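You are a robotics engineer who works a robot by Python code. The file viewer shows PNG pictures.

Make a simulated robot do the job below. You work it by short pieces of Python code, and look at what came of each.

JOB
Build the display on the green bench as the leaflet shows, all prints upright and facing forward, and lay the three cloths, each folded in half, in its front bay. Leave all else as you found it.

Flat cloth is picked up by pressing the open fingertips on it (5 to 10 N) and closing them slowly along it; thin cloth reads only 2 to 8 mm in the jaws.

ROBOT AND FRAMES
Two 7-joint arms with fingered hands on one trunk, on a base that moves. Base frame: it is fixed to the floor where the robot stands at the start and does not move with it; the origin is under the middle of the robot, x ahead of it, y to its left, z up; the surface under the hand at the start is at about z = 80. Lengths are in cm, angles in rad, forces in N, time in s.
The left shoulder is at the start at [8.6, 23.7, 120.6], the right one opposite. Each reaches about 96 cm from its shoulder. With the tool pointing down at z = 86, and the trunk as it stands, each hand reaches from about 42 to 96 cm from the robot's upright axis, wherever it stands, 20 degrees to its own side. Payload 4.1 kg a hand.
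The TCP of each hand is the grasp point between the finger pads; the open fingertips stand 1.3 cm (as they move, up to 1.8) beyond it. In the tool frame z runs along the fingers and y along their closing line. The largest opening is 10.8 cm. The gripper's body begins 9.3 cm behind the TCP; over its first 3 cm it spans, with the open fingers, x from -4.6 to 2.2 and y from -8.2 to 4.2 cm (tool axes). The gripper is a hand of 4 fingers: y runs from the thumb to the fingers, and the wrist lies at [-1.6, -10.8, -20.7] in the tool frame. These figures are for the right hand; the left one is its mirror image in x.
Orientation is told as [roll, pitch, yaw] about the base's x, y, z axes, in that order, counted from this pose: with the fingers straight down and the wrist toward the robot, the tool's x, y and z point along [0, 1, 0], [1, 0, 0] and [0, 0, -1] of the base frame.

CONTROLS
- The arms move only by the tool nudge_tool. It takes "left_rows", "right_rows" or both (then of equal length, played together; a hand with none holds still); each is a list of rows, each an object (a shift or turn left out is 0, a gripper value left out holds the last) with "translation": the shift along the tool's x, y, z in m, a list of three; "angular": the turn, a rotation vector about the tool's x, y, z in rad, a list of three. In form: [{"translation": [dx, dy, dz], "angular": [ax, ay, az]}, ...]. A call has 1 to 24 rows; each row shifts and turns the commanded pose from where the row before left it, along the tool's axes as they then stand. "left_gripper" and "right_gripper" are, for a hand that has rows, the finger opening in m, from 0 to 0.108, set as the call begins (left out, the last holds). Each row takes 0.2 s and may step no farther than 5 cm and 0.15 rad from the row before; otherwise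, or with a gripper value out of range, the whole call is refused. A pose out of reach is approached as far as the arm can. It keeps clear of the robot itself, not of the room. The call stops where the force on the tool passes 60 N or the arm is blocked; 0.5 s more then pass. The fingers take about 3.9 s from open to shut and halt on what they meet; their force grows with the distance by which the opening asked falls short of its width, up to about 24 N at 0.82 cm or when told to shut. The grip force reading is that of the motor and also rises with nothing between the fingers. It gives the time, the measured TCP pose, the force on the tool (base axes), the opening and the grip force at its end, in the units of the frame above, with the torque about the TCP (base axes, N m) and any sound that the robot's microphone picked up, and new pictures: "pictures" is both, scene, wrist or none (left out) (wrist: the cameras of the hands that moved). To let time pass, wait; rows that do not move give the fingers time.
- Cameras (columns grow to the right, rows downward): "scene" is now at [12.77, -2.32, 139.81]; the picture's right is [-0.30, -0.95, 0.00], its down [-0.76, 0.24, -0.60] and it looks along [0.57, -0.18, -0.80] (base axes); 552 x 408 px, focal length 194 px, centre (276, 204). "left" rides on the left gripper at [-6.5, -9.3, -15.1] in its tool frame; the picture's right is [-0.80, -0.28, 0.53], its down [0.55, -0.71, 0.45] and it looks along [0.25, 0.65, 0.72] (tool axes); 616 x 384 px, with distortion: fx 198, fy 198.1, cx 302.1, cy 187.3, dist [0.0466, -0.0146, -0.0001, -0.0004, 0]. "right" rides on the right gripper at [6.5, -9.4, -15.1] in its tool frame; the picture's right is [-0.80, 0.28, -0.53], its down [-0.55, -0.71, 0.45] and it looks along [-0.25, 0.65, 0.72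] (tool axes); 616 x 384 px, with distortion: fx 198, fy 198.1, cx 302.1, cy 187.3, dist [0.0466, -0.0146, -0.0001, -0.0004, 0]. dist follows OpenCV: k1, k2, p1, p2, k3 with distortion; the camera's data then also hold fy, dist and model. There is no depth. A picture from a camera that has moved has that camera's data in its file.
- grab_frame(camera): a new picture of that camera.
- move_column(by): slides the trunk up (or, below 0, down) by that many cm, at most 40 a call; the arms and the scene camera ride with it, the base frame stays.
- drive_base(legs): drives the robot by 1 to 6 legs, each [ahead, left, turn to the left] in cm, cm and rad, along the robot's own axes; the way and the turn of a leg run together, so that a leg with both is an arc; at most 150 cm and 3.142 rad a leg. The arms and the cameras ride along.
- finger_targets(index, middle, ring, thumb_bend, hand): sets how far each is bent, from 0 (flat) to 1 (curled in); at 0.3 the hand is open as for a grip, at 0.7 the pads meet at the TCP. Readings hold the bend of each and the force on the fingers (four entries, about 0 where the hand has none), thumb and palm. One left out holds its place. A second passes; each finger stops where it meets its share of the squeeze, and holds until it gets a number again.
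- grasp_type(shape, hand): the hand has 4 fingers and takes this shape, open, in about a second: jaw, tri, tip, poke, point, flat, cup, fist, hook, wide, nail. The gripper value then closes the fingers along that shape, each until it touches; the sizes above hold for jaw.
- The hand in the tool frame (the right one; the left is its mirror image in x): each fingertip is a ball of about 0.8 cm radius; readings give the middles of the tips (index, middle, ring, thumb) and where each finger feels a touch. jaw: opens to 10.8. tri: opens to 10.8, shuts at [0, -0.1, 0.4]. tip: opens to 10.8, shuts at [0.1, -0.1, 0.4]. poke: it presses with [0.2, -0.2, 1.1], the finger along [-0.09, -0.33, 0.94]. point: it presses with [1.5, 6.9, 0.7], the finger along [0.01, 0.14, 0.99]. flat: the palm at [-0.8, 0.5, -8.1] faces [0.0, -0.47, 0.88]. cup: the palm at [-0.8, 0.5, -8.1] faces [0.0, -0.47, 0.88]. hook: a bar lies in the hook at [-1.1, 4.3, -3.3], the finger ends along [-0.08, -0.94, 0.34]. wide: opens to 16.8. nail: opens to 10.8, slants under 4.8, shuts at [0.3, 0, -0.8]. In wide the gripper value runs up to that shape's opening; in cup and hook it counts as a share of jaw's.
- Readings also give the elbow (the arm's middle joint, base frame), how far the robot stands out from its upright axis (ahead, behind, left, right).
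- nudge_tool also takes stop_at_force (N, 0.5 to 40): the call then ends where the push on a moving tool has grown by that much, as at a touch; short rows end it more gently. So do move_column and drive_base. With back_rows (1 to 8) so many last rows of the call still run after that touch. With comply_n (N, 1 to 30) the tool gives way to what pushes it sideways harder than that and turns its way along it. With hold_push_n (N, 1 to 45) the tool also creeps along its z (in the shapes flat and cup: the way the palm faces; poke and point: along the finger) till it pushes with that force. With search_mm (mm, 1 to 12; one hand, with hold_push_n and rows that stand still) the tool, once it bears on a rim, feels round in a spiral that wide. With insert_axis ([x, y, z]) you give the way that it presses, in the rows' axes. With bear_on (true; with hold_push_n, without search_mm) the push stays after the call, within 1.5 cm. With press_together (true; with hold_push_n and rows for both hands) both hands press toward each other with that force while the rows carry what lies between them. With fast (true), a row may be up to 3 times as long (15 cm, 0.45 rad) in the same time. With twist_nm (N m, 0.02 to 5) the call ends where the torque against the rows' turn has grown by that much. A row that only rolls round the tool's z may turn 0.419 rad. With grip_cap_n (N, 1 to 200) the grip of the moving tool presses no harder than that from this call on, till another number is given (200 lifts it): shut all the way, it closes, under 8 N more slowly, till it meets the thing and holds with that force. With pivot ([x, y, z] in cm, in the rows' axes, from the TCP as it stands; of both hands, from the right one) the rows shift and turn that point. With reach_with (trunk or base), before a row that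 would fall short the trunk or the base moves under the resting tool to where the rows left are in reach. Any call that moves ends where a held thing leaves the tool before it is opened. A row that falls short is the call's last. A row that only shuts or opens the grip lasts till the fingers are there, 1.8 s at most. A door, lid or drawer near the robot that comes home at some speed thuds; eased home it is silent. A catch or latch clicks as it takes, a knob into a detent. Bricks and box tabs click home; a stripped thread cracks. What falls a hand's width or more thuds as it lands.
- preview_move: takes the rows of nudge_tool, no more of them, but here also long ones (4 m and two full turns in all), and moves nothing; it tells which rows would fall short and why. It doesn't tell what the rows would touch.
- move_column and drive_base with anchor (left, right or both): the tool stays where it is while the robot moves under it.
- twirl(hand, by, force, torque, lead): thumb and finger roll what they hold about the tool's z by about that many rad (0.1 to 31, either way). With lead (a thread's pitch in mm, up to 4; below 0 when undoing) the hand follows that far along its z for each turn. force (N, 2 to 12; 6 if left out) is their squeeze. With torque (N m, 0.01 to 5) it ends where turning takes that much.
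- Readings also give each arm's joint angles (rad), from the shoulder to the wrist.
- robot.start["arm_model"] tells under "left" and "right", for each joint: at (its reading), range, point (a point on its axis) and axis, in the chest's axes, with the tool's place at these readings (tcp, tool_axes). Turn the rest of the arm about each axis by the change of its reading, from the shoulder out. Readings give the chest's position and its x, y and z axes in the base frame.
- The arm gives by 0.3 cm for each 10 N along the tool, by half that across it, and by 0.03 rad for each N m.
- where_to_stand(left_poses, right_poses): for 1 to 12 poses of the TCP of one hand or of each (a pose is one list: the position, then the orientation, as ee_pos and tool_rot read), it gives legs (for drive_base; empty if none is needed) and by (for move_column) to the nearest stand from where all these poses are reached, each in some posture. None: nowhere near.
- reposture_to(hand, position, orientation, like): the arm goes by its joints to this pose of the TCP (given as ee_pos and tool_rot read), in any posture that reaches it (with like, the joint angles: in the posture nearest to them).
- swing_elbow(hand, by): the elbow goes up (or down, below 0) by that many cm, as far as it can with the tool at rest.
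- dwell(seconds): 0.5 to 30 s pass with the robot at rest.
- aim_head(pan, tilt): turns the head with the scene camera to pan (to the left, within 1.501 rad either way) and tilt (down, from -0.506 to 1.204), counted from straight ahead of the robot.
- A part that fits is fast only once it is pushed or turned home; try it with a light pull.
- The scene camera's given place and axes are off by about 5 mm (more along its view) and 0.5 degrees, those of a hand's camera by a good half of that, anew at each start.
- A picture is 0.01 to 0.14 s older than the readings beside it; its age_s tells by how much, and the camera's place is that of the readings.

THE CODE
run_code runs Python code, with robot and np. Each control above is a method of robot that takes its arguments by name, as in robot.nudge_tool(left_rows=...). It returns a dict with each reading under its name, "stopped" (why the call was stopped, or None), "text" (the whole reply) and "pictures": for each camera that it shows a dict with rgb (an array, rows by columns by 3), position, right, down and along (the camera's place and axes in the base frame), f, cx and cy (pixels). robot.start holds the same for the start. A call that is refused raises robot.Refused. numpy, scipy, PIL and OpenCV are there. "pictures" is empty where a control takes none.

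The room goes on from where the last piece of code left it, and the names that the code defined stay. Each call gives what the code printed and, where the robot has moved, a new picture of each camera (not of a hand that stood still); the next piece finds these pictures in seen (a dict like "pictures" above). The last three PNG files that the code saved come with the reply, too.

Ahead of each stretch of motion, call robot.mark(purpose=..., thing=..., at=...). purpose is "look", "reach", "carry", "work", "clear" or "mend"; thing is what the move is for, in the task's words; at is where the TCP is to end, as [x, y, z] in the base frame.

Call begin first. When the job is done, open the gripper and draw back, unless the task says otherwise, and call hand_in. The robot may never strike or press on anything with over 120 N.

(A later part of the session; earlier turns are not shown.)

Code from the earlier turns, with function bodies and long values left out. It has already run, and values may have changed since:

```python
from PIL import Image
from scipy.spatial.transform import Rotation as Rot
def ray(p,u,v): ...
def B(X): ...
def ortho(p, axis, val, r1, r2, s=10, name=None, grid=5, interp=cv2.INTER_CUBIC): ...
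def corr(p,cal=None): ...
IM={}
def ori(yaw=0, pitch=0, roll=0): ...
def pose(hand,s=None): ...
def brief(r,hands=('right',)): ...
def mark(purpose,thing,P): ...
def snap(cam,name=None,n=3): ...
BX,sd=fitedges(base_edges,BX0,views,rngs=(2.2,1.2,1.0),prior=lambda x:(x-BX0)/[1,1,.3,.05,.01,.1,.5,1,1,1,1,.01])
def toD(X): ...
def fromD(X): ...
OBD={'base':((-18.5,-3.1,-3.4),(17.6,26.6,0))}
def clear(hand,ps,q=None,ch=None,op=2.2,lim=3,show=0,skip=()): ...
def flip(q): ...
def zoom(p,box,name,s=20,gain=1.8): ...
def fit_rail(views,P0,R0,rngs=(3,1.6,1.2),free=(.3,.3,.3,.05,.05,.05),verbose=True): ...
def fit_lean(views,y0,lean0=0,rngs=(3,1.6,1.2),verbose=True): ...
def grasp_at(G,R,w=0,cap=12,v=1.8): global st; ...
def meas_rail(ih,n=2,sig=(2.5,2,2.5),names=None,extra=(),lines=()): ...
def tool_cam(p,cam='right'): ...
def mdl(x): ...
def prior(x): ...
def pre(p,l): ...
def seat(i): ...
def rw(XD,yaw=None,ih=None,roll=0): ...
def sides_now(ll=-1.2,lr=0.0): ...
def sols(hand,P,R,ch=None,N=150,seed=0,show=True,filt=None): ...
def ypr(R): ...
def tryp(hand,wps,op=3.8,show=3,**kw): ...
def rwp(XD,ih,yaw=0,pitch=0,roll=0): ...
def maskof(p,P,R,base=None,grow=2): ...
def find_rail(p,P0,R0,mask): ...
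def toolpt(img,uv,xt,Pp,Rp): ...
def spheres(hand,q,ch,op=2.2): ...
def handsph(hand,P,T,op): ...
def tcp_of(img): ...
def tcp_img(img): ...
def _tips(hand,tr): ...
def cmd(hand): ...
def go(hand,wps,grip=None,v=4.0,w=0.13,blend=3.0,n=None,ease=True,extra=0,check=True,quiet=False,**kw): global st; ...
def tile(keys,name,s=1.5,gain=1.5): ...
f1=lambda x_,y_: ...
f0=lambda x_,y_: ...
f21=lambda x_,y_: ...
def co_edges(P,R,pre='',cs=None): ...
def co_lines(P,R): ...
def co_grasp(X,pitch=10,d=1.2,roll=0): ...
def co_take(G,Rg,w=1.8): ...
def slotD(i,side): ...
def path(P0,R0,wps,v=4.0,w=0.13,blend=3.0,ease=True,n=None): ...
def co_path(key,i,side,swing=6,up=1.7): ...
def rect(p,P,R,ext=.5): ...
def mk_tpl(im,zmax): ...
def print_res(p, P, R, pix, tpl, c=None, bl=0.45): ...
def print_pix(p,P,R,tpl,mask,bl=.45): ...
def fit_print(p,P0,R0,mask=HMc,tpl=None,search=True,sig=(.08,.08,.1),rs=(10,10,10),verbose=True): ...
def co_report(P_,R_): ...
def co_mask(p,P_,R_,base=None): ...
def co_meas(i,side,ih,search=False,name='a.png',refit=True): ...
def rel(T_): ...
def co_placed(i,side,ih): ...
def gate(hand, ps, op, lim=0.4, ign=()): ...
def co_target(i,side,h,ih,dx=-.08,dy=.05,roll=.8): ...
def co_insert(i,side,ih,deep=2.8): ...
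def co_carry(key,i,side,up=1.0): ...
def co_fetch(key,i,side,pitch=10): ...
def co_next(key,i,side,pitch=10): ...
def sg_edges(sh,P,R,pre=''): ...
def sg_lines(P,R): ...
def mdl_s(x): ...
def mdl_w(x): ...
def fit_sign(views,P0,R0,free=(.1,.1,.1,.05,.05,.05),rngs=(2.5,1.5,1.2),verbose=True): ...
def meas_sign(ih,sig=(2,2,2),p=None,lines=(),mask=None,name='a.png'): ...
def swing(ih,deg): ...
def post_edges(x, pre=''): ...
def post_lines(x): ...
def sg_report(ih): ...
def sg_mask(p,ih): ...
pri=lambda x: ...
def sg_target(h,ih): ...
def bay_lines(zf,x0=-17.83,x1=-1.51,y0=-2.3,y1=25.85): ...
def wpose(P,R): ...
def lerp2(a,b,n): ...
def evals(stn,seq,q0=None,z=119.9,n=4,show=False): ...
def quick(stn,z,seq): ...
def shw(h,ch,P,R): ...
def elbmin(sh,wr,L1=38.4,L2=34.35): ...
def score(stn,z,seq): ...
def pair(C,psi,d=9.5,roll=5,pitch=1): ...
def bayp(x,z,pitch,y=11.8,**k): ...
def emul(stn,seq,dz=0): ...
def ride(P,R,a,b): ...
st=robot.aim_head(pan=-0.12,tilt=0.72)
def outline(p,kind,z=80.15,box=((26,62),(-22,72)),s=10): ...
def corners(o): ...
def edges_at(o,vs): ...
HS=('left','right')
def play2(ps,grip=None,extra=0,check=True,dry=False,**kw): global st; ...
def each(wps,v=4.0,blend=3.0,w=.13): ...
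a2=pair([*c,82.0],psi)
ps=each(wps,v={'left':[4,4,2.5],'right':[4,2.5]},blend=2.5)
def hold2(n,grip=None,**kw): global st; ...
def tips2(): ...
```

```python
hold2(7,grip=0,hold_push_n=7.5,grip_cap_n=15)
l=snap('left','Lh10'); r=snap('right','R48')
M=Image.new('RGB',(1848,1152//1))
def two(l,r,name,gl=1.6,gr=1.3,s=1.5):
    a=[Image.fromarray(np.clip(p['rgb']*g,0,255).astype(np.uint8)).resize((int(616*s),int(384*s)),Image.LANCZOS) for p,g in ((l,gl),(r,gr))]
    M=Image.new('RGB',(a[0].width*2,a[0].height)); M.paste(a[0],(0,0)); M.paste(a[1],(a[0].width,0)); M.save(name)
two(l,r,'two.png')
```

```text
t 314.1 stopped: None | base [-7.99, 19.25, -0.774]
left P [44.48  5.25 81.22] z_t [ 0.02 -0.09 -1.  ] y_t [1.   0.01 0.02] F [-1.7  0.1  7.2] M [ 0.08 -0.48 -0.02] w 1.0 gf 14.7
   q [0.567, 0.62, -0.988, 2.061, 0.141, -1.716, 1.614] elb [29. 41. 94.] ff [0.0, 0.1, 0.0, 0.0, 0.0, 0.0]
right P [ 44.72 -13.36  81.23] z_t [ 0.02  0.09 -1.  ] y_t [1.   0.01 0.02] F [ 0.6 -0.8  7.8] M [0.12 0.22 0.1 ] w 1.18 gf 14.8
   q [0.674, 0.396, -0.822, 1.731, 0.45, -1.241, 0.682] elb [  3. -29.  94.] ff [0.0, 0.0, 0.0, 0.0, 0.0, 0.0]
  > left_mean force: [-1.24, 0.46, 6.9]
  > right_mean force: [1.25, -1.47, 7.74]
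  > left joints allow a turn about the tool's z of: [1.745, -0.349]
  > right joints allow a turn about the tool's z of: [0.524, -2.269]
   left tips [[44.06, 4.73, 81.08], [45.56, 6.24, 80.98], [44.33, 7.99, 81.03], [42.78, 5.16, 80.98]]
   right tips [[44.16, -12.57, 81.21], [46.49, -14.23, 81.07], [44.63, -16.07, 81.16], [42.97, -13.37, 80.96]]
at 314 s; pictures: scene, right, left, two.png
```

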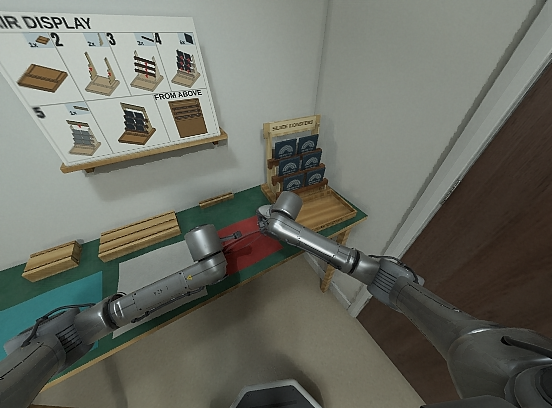

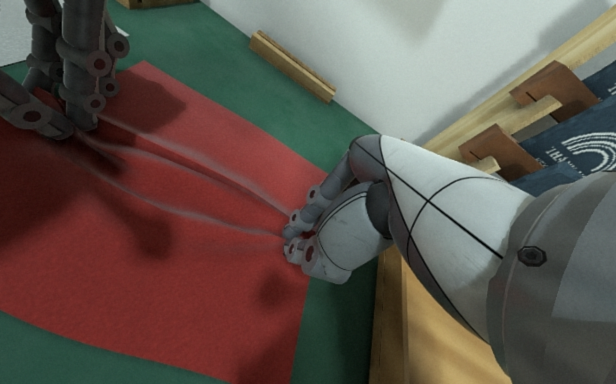

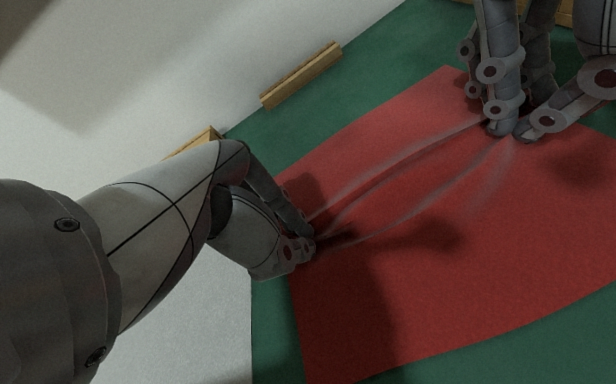

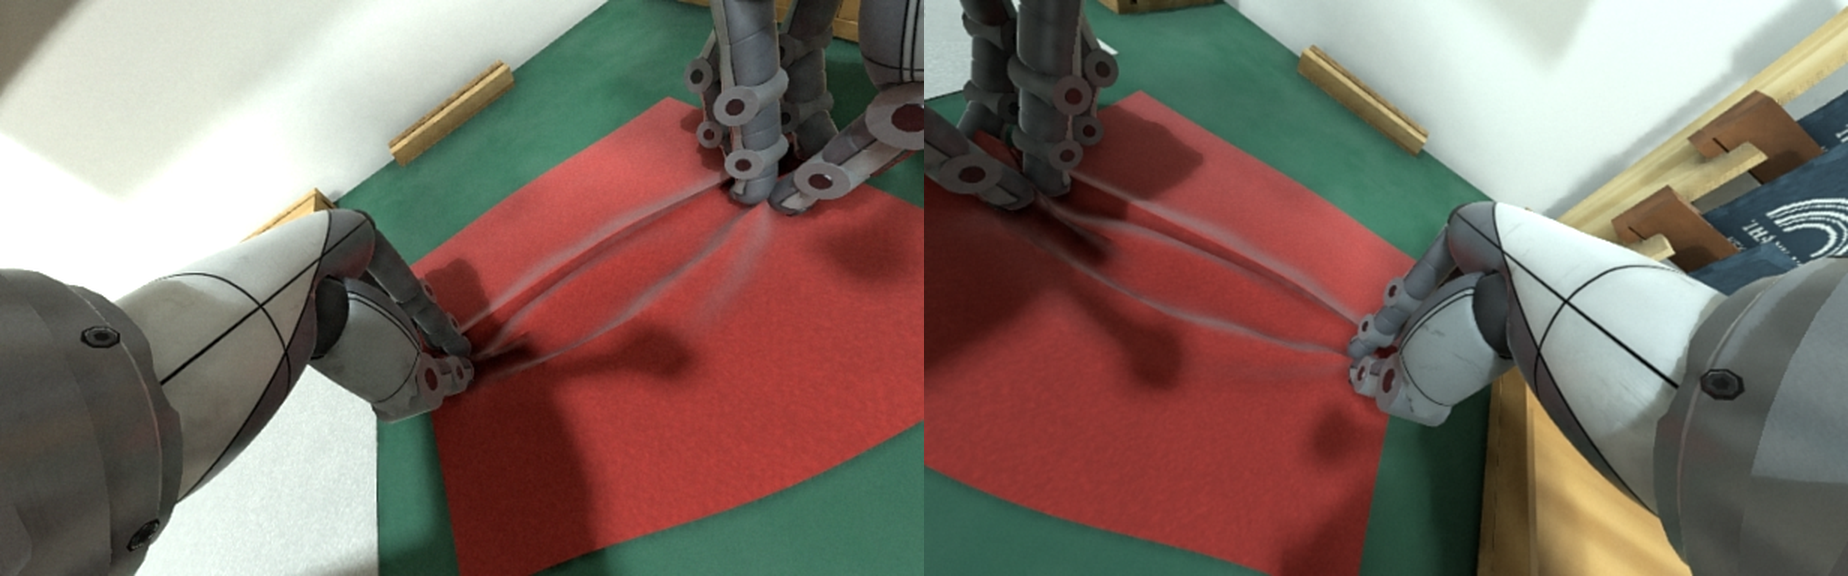

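```python
a=ortho(corr(IM['Lh10']),'z',80.15,(28,60),(-20,12),s=25); b=ortho(corr(IM['R48']),'z',80.15,(28,60),(-20,12),s=25)
M=Image.new('RGB',(1600,800)); M.paste(a.point(lambda x:min(255,x*1.6)),(0,0)); M.paste(b.point(lambda x:min(255,x*1.3)),(800,0)); M.save('o.png')
zoom(IM['Lh10'],(430,60,590,180),'z1.png',s=7,gain=2.2); zoom(IM['R48'],(10,60,170,180),'z2.png',s=7,gain=2.2)
print(st['text'])
```

```text
time: 314.1
left_ee_pos: [43.51, -10.62, 81.22]
left_tool_rot: [-0.087, -0.019, -0.344]
left_wrist_force: [-1.5, 0.7, 7.2]
left_mean force: [-1.24, 0.46, 6.9]
left_moment: [-0.09, -0.48, -0.02]
left_width: 1.0
left_grip_force: 14.7
left_shape: jaw
left_bend: [0.72, 0.69, 0.72, 0.6]
left_finger forces: [0.0, 0.1, 0.0, 0.0, 0.0, 0.0]
left_fingertips: [[-0.51, -0.43, 0.18], [0.99, 1.09, 0.18], [2.74, -0.12, -0.05], [-0.05, -1.7, 0.21]]
left_joint angles: [0.567, 0.62, -0.988, 2.061, 0.141, -1.716, 1.614]
left_elbow: [42.0, 28.6, 94.0]
right_ee_pos: [37.23, -28.15, 81.23]
right_tool_rot: [0.087, -0.019, -0.351]
right_wrist_force: [0.3, -1.0, 7.8]
right_mean force: [1.25, -1.47, 7.74]
right_moment: [0.19, 0.16, 0.1]
right_width: 1.18
right_grip_force: 14.8
right_shape: jaw
right_bend: [0.72, 0.64, 0.72, 0.6]
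right_finger forces: [0.0, 0.0, 0.0, 0.0, 0.0, 0.0]
right_fingertips: [[0.79, -0.56, 0.08], [-0.89, 1.76, 0.12], [-2.7, -0.11, -0.17], [-0.02, -1.75, 0.24]]
right_joint angles: [0.674, 0.396, -0.822, 1.731, 0.45, -1.241, 0.682]
right_elbow: [-7.7, -28.5, 93.5]
left joints allow a turn about the tool's z of: [1.745, -0.349]
right joints allow a turn about the tool's z of: [0.524, -2.269]
trunk travel left (down, up): [-70.6, 23.4]
robot x, y, heading: [-7.99, 19.25, -0.774]
stands out: [72.0, 29.0, 50.0, 41.0]
chest position: [-8.26, 19.1, 119.9]
chest axes: [[0.7148, -0.6993, -0.0025], [0.6993, 0.7148, -0.0001], [0.0018, -0.0016, 1.0]]
head pan, tilt: [-0.12, 0.721]
at 314 s; pictures: o.png, z1.png, z2.png
```

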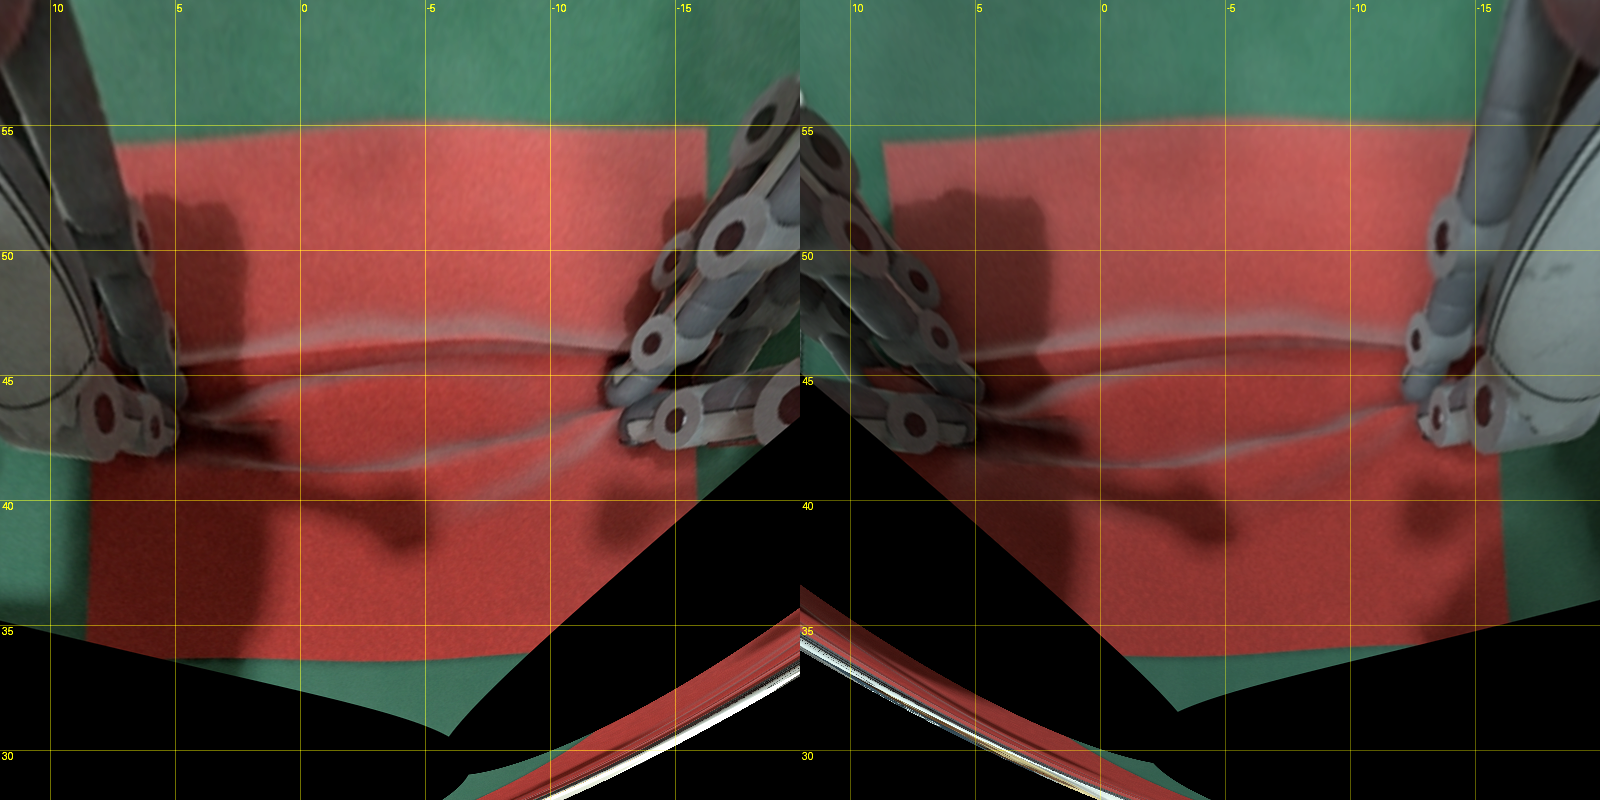

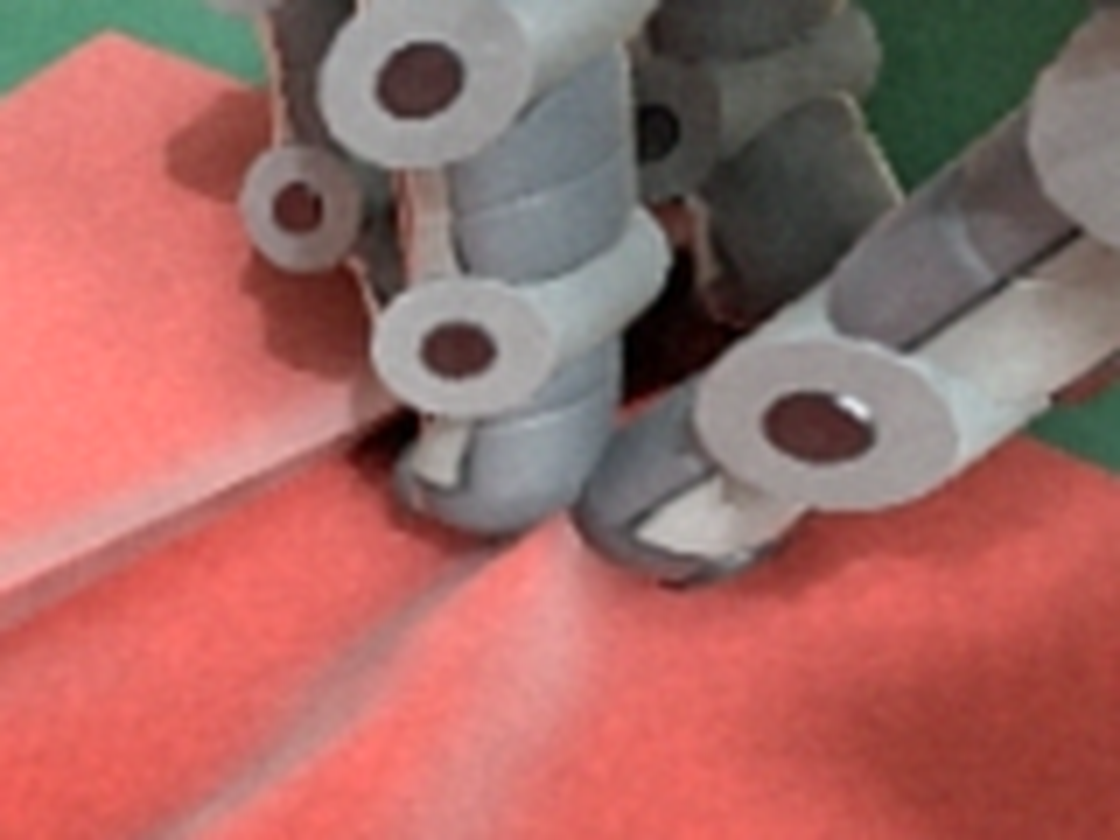

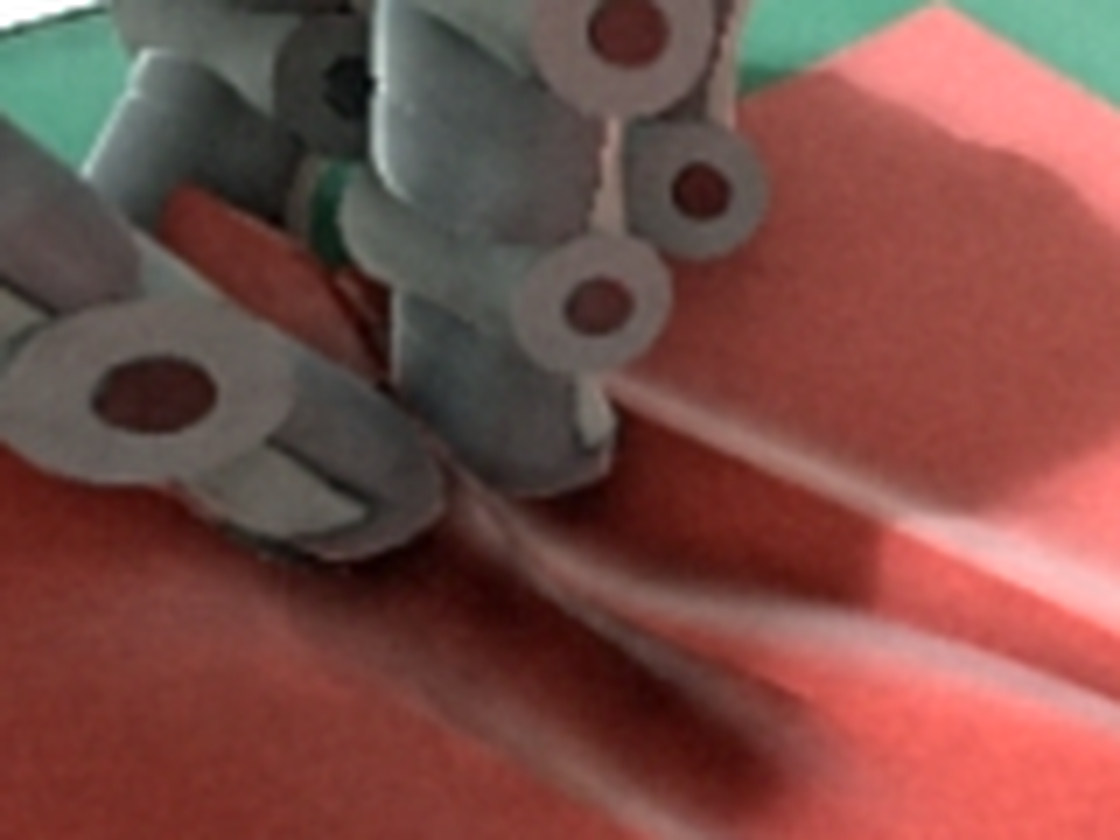

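```python
def frame():
    # pair frame from the commanded poses: centre, rotation, and each hand's offset in it
    c_={h:cmd(h) for h in HS}; C=(c_['left'][0]+c_['right'][0])/2
    Rm=Rot.from_matrix([c_['left'][1],c_['right'][1]]).mean().as_matrix()
    return C,Rm,{h:(Rm.T@(c_[h][0]-C),Rm.T@c_[h][1]) for h in HS}
def both(wps,**k):
    C,Rm,off=frame(); ps=path(C,Rm,wps,**k)
    return {h:[(p+R@off[h][0],R@off[h][1]) for p,R in ps] for h in HS}
C,Rm,off=frame(); print(C,ypr(Rm),{h:off[h][0] for h in HS})
tg=np.array([C[0],C[1],95.5])
ps=both([(C+[0,0,2],Rm),(tg,ori(0.3,8))],v=[.9,2.0],blend=1)
mark('carry','red cloth',ps['right'][-1][0])
play2(ps,extra=1); tips2()
l=snap('left','Lh11'); r=snap('right','R49'); two(l,r,'two.png')
p=snap('scene','S16'); zoom(p,(180,170,320,300),'z1.png',s=7,gain=1.4)
```

```text
[44.59 -4.05 80.85] [ 0.6  1.  -0. ] {'left': array([ 9.38, -0.02, -0.05]), 'right': array([-9.38,  0.02,  0.05])}
rows 12 max step 1.9 cm 0.02 rad every row is in reach
t 317.8 stopped: None | base [-7.99, 19.25, -0.774]
left P [44.44  5.29 95.54] z_t [ 0.13 -0.08 -0.99] y_t [0.99 0.01 0.13] F [ 1.1 -1.  -1.4] M [ 0.16 -0.03  0.01] w 0.7 gf 14.6
   q [0.74, 0.632, -0.89, 2.283, 0.227, -2.021, 1.576] elb [34. 39. 99.] ff [0.0, 0.0, 0.0, 0.1, 0.0, 0.0]
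right P [ 44.65 -13.44  95.5 ] z_t [ 0.13  0.09 -0.99] y_t [0.99 0.01 0.13] F [-0.9  2.  -1.8] M [-0.   -0.26 -0.28] w 0.96 gf 14.8
   q [0.785, 0.447, -0.705, 1.965, 0.511, -1.442, 0.737] elb [  5. -32.  98.] ff [0.0, 0.0, 0.0, 0.1, 0.1, 0.0]
  > left joints allow a turn about the tool's z of: [5.061, 0.0]
  > right joints allow a turn about the tool's z of: [0.698, -3.84]
   left tips [[44.29, 4.69, 95.2], [45.39, 6.29, 95.31], [44.33, 8.03, 95.35], [42.92, 5.3, 95.16]]
   right tips [[44.23, -12.72, 95.33], [46.28, -14.35, 95.39], [44.57, -16.15, 95.42], [43.09, -13.44, 95.14]]
at 318 s; pictures: scene, right, left, two.png, z1.png
```

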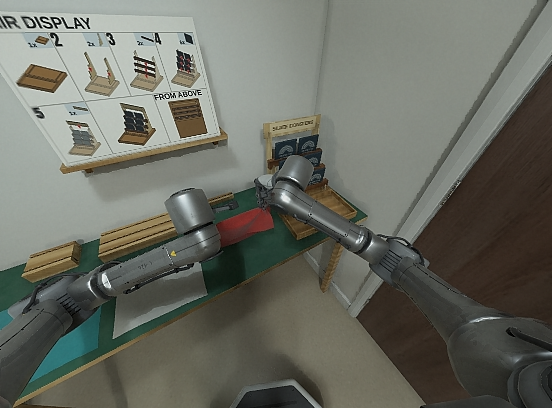

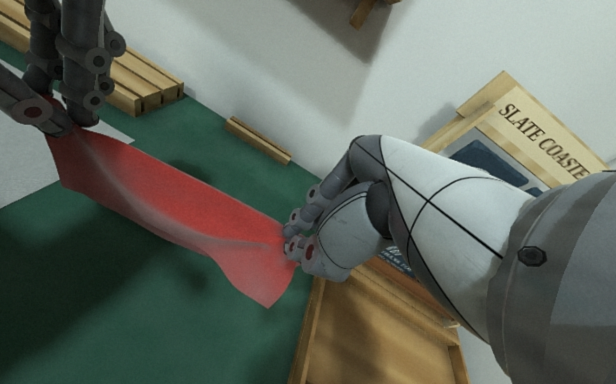

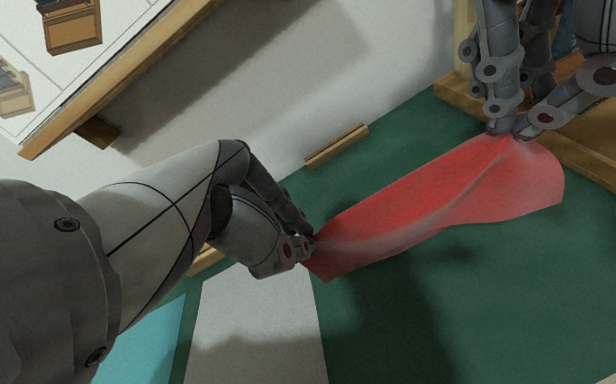

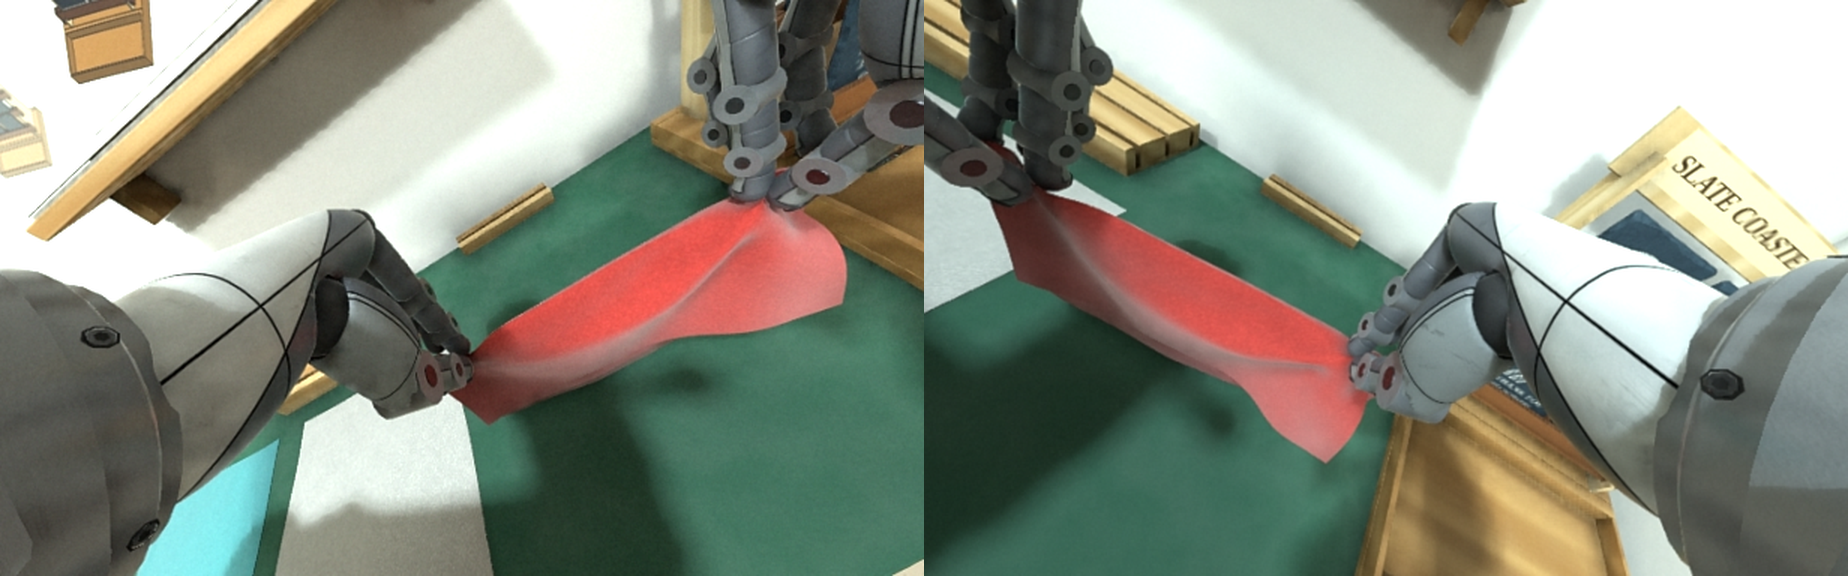

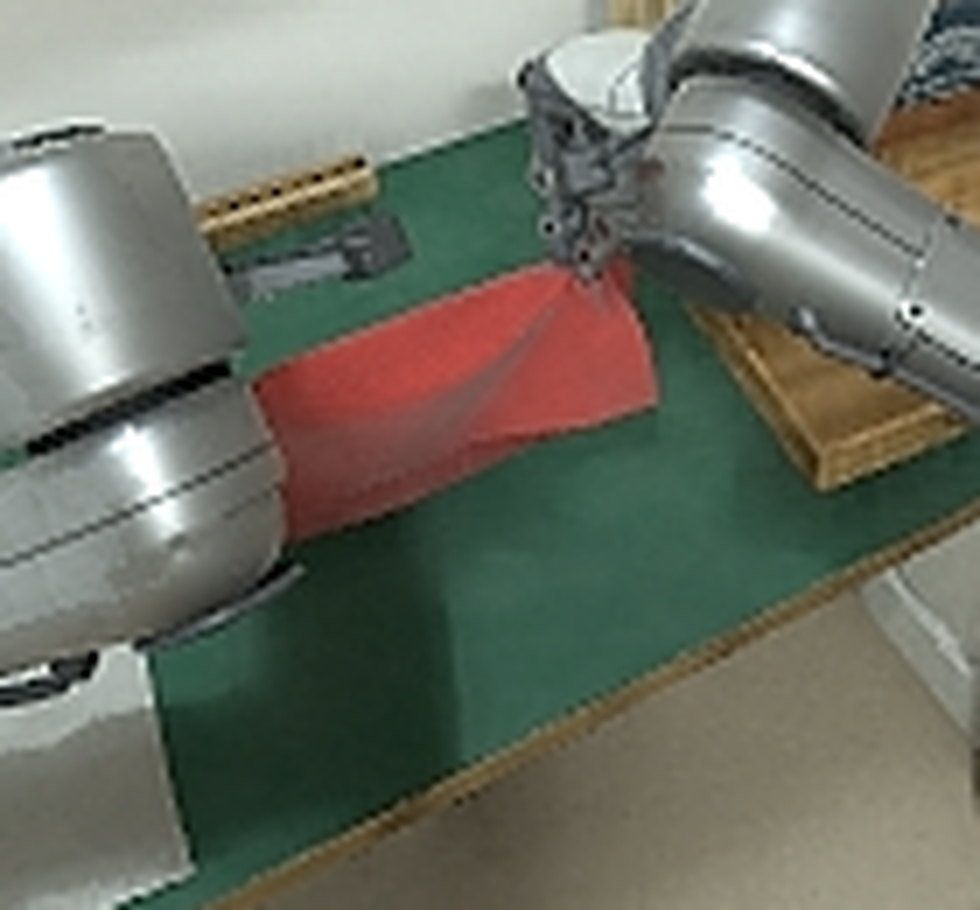

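```python
def tri2(*obs):
    A=np.zeros((3,3)); b=np.zeros(3); L=[]
    for p,px in obs:
        c=corr(p); d=ray(c,*px); M_=np.eye(3)-np.outer(d,d); A+=M_; b+=M_@c['position']; L.append((c['position'],M_))
    X=np.linalg.solve(A,b); return B(X).round(2),[round(float(np.linalg.norm(M_@(X-o))),2) for o,M_ in L]
l,r,p=IM['Lh11'],IM['R49'],IM['S16']
print('near right',tri2((l,(562,203)),(r,(269.5,308)),(p,(180+657/7-.5,170+405/7-.5))))
print('near left',tri2((l,(327,283)),(r,(61.5,186))))
zoom(l,(280,110,590,300),'z1.png',s=5,gain=1.9); zoom(r,(20,80,330,320),'z2.png',s=5,gain=1.6)
for nm,pp in (('l',l),('r',r),('s',p)): pass
M=Image.new('RGB',(1750,500))
for i,pp in enumerate((l,r,p)): M.paste(ortho(corr(pp),'u',43.5,(78,100),(-19,11),s=19).point(lambda x:min(255,x*1.5)),(580*i,0))
M.save('o.png')
```

```text
near right (array([ 40.93, -16.1 ,  85.29]), [0.23, 0.23, 0.13])
near left (array([43.38,  7.98, 84.97]), [0.08, 0.08])
at 318 s; pictures: z1.png, z2.png, o.png
```

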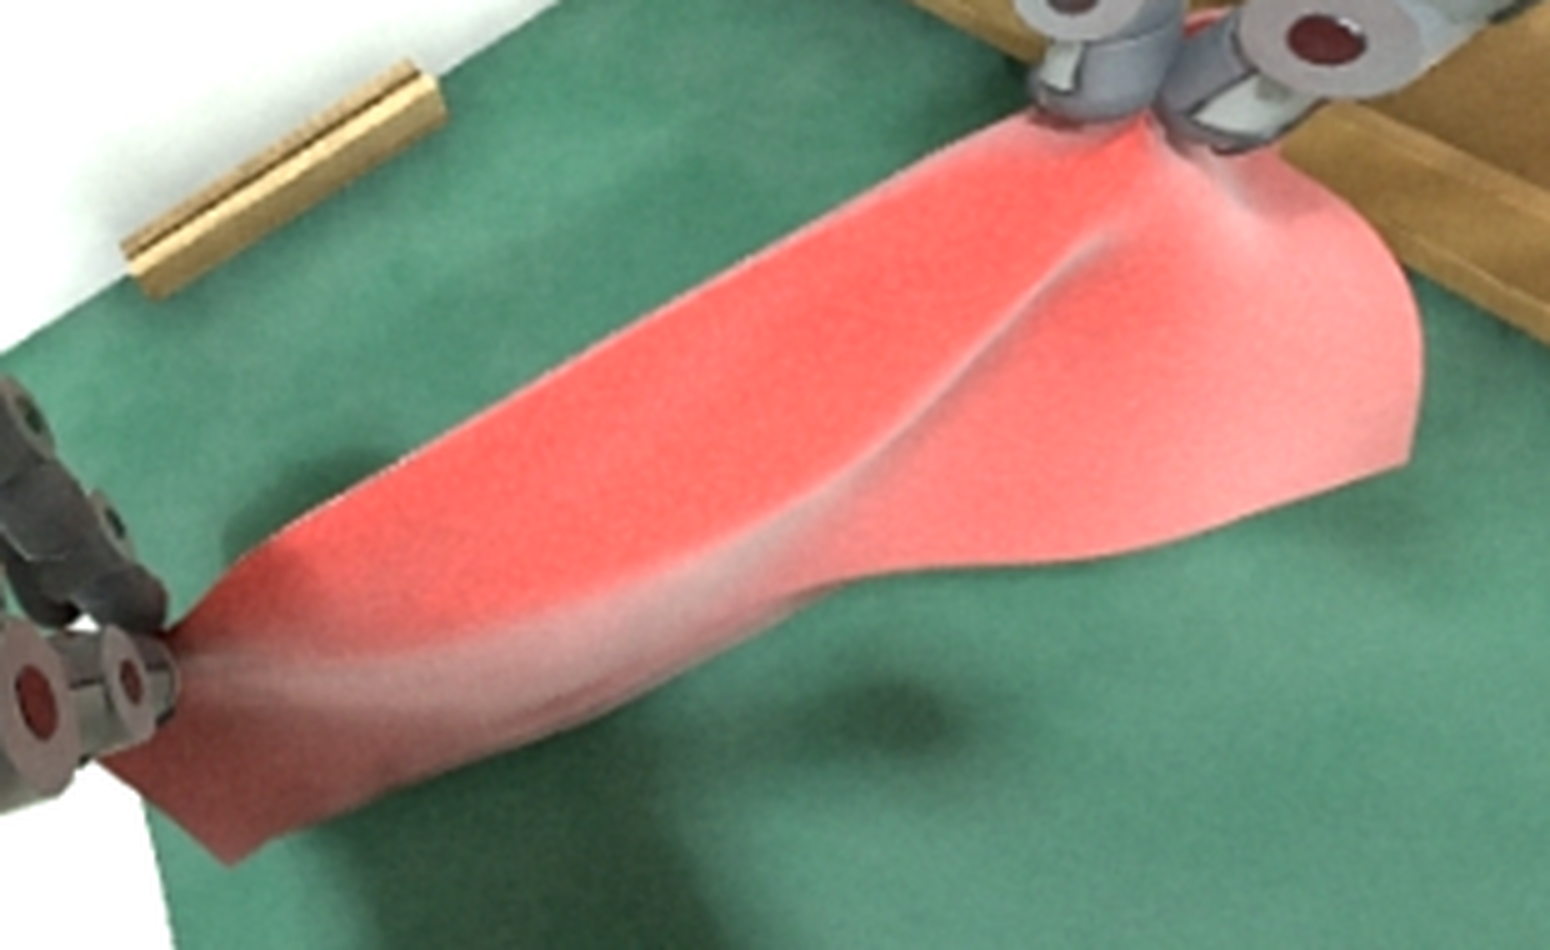

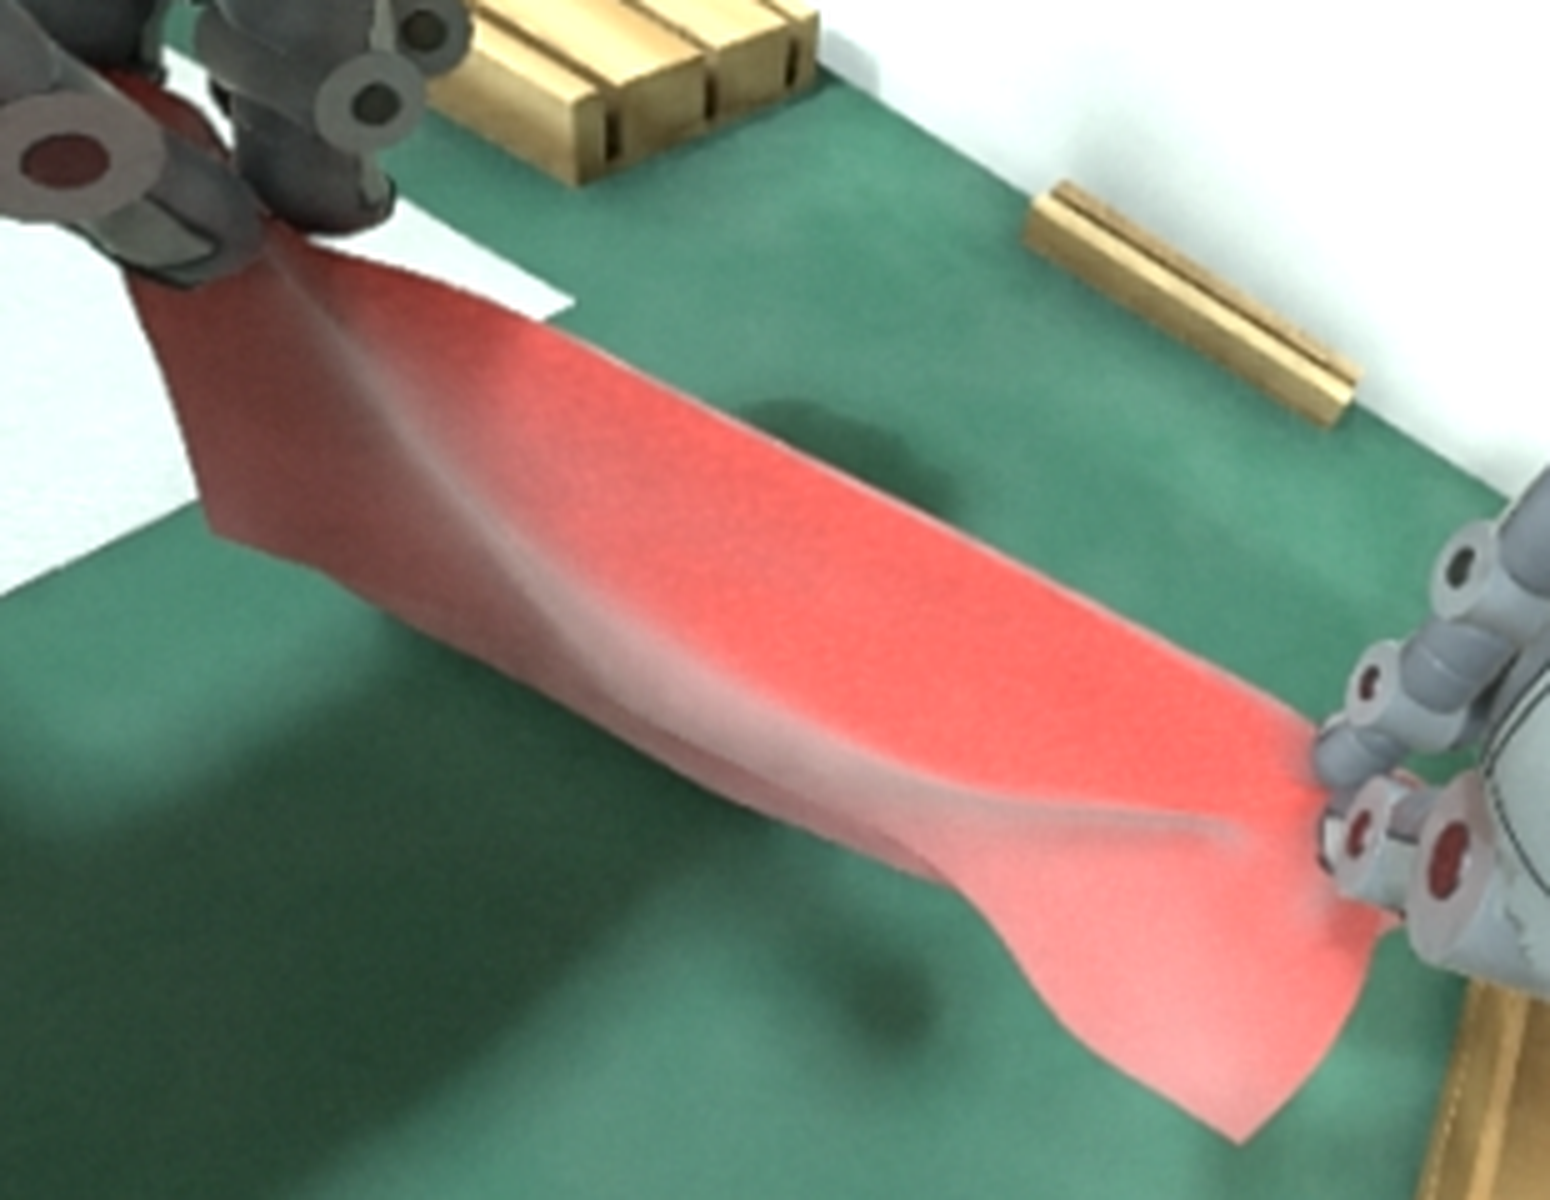

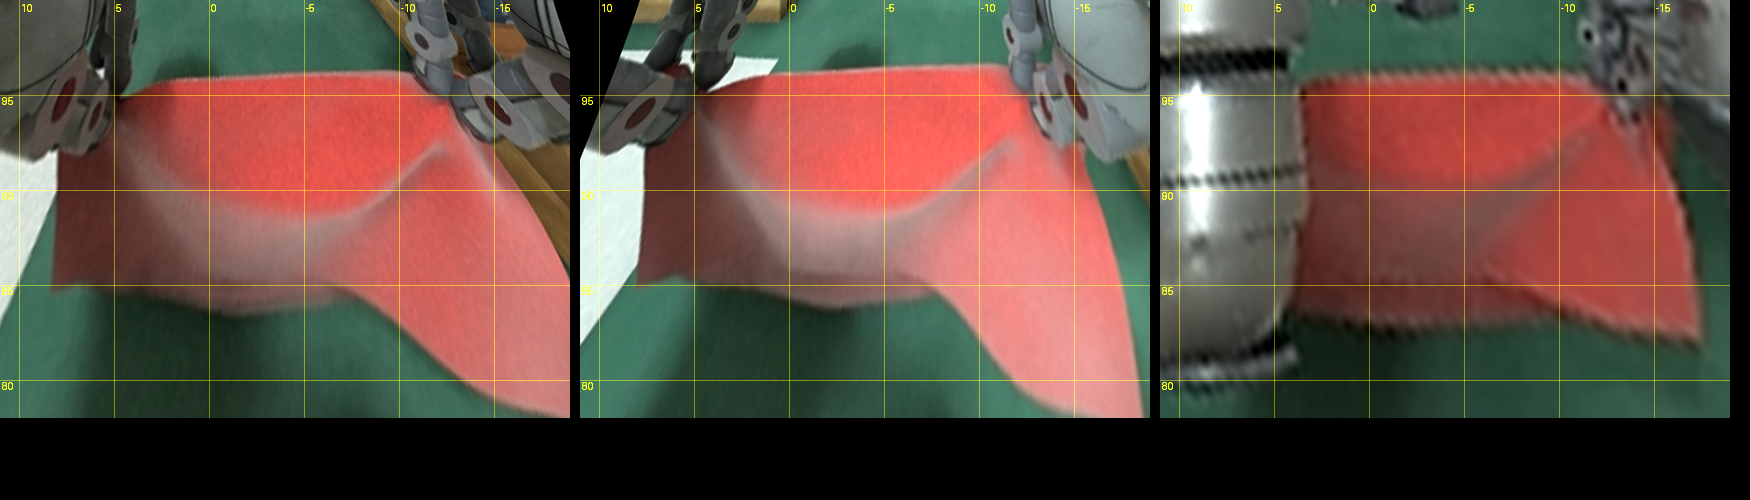

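```python
def discs(p,box):
    a=np.asarray(p['rgb'],float)[box[1]:box[3],box[0]:box[2]]
    return a
zoom(IM['Lh11'],(470,40,616,160),'z1.png',s=7,gain=2.2); zoom(IM['R49'],(270,190,400,300),'z2.png',s=7,gain=1.8)
P,R=pose('right')
for nm,a,b in (('IP',(545,117),(299.5,253)),('MCP',(606,78),(311,252))):
    X,e=tri2((l,a),(r,b)); print(nm,X,e,'tool',(R.T@(X-P)).round(2))
# split the base box into walls and floor
if 'base' in OBD:
    BASEBOX=OBD.pop('base')
    OBD.update({'floor':((-18.5,-3.1,-3.4),(17.6,26.6,-2.3)),'front':((-18.5,-3.1,-3.4),(-17.8,26.6,0)),'wR':((-18.5,-3.1,-3.4),(17.6,-2.3,0)),'wL':((-18.5,25.85,-3.4),(17.6,26.6,0)),'back':((-1.5,-3.1,-3.4),(17.6,26.6,0))})
PS=np.degrees(BX[3])
def bp(x,z,pitch,y=11.75): return (fromD([x,y,z]),ori(PS,pitch))
w1=[(np.array([44.8,-16,97.8]),ori(-1.5,12)),bp(-4.5,14.6,24,y=15),bp(-3.2,12.2,30)]
w2=[bp(-3.2,11.0,30),bp(-12.3,1.9,22),bp(-13.3,.9,20)]
ps=both(w1+w2,v=[3,3,1.5,1.5,1.5,1],blend=1.5)
for h in HS: clear(h,ps[h],op=2.0,lim=3,show=6)
ps=both(w1,v=[3,3,1.6],blend=2.5); play2(ps,dry=True)
```

```text
IP [ 42.59 -13.97  95.51] [0.03, 0.03] tool [-0.48 -2.05 -0.33]
MCP [ 39.99 -12.83  99.97] [0.15, 0.15] tool [ 1.09 -4.02 -4.97]
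5 [45.5 -9.  97.9] [ 1.    0.4  -1.05  1.94  0.19 -1.95  1.63] elb [ 36.  26. 103.] err 0.0
11 [ 48.5 -25.9  97.9] [ 1.23  0.09 -1.21  1.31  0.1  -1.65  1.7 ] elb [ 32.  12. 107.] err 0.0
17 [ 47.2 -29.1  92. ] [ 1.2  -0.02 -1.33  1.1   0.02 -1.54  1.81] elb [ 29.  10. 105.] err 0.0
23 [ 41.  -28.6  85.9] [ 1.1  -0.07 -1.36  1.14  0.02 -1.6   1.86] elb [ 27.  10. 102.] err 0.0
26 [ 39.5 -28.5  84.3] [ 1.07 -0.09 -1.36  1.15  0.03 -1.6   1.86] elb [ 26.  10. 101.] err 0.0
rows 27 ikerr 0.0 [(('tIP', 'front'), (1.0, 26)), (('tip', 'wL'), (1.5, 26)), (('ttip', 'floor'), (1.5, 26)), (('dip', 'c0L'), (1.7, 15)), (('ttip', 'front'), (2.0, 26)), (('tip', 'c0L'), (2.1, 14)), (('mid', 'c0L'), (2.2, 15)), (('dip', 'wL'), (2.3, 26)), (('thumb', 'front'), (2.5, 26)), (('ttip', 'table'), (2.6, 26))]
5 [ 44.9 -27.8  97.8] [ 0.72  0.65 -0.53  1.89  0.66 -1.23  0.55] elb [ -0. -38. 100.] err 0.0
11 [ 47.1 -44.6  97.8] [ 0.7   0.77 -0.39  1.58  0.87 -0.85  0.21] elb [ -3. -41. 102.] err 0.0
17 [ 45.8 -47.8  91.9] [ 0.6   0.76 -0.38  1.5   0.94 -0.67  0.06] elb [ -6. -40.  99.] err 0.0
23 [ 39.7 -47.4  85.8] [ 0.45  0.8  -0.37  1.59  0.92 -0.69  0.08] elb [-11. -40.  97.] err 0.0
26 [ 38.1 -47.2  84.2] [ 0.43  0.82 -0.38  1.61  0.92 -0.71  0.09] elb [-12. -40.  97.] err 0.0
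rows 27 ikerr 0.0 [(('tIP', 'front'), (1.0, 26)), (('ttip', 'floor'), (1.4, 26)), (('tip', 'wR'), (1.4, 26)), (('dip', 'c0R'), (1.6, 15)), (('tip', 'c0R'), (2.0, 14)), (('mid', 'c0R'), (2.0, 15)), (('ttip', 'front'), (2.1, 26)), (('dip', 'wR'), (2.2, 26)), (('thumb', 'front'), (2.4, 26)), (('ttip', 'table'), (2.5, 26))]
rows 16 max step 2.8 cm 0.04 rad every row is in reach
at 318 s; pictures: scene, z1.png, z2.png
```

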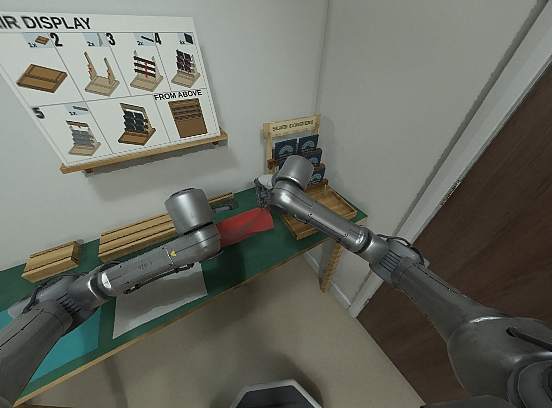

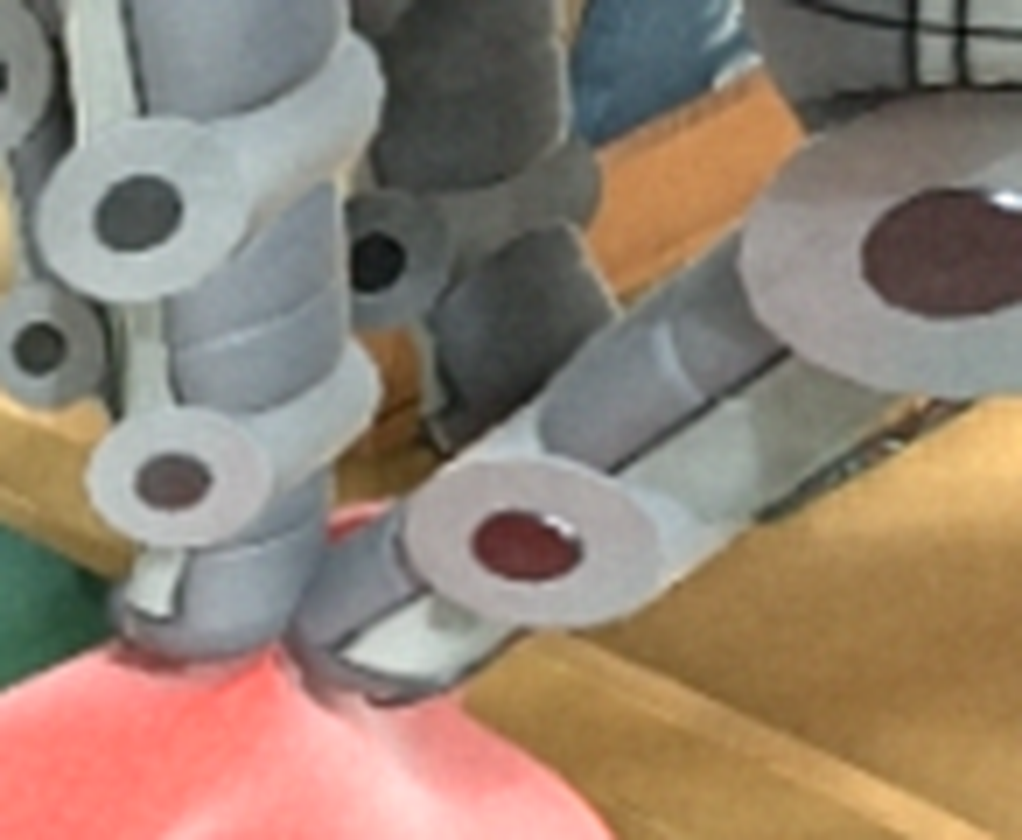

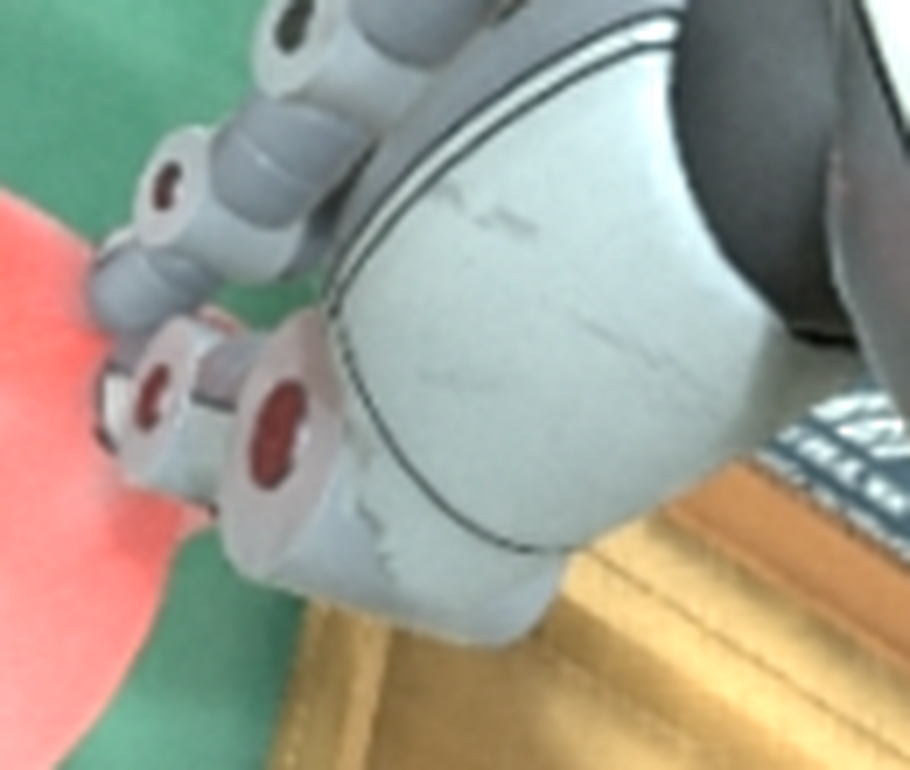

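```python
mark('carry','red cloth',both(w1+w2)['right'][-1][0])
play2(ps,extra=1,check=False); tips2()
l=snap('left','Lh12'); r=snap('right','R50'); two(l,r,'two.png')
p=snap('scene','S17'); zoom(p,(240,130,380,260),'z1.png',s=7,gain=1.4)
print([toD(pose(h)[0]).round(2) for h in HS])
```

```text
t 322.9 stopped: None | base [-7.99, 19.25, -0.774]
left P [ 49.53 -29.23  95.59] z_t [ 0.49 -0.13 -0.86] y_t [ 0.86 -0.07  0.5 ] F [-0.6  0.6  0.9] M [ 0.01  0.   -0.31] w 0.7 gf 15.0
   q [1.243, 0.012, -1.293, 1.124, 0.014, -1.546, 1.766] elb [ 30.  10. 107.] ff [0.1, 0.1, 0.0, 0.0, 0.1, 0.0]
right P [ 48.2  -47.92  95.57] z_t [ 0.51  0.05 -0.86] y_t [ 0.86 -0.07  0.5 ] F [-0.6  1.7  1.1] M [ 0.08 -0.   -0.14] w 0.89 gf 14.9
   q [0.663, 0.752, -0.365, 1.489, 0.925, -0.689, 0.08] elb [ -4. -40. 100.] ff [0.1, 0.1, 0.0, 0.2, 0.0, 0.0]
  > left joints allow a turn about the tool's z of: [1.745, -0.524]
  > right joints allow a turn about the tool's z of: [0.524, -1.222]
   left tips [[49.47, -29.83, 95.21], [50.5, -28.28, 95.7], [49.74, -26.51, 95.36], [48.27, -29.12, 94.66]]
   right tips [[48.23, -47.1, 95.25], [49.66, -48.95, 96.09], [47.93, -50.61, 95.46], [47.16, -47.71, 94.89]]
[array([-3.24, 21.17, 12.23]), array([-3.13,  2.44, 12.21])]
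at 323 s; pictures: scene, right, left, two.png, z1.png
```

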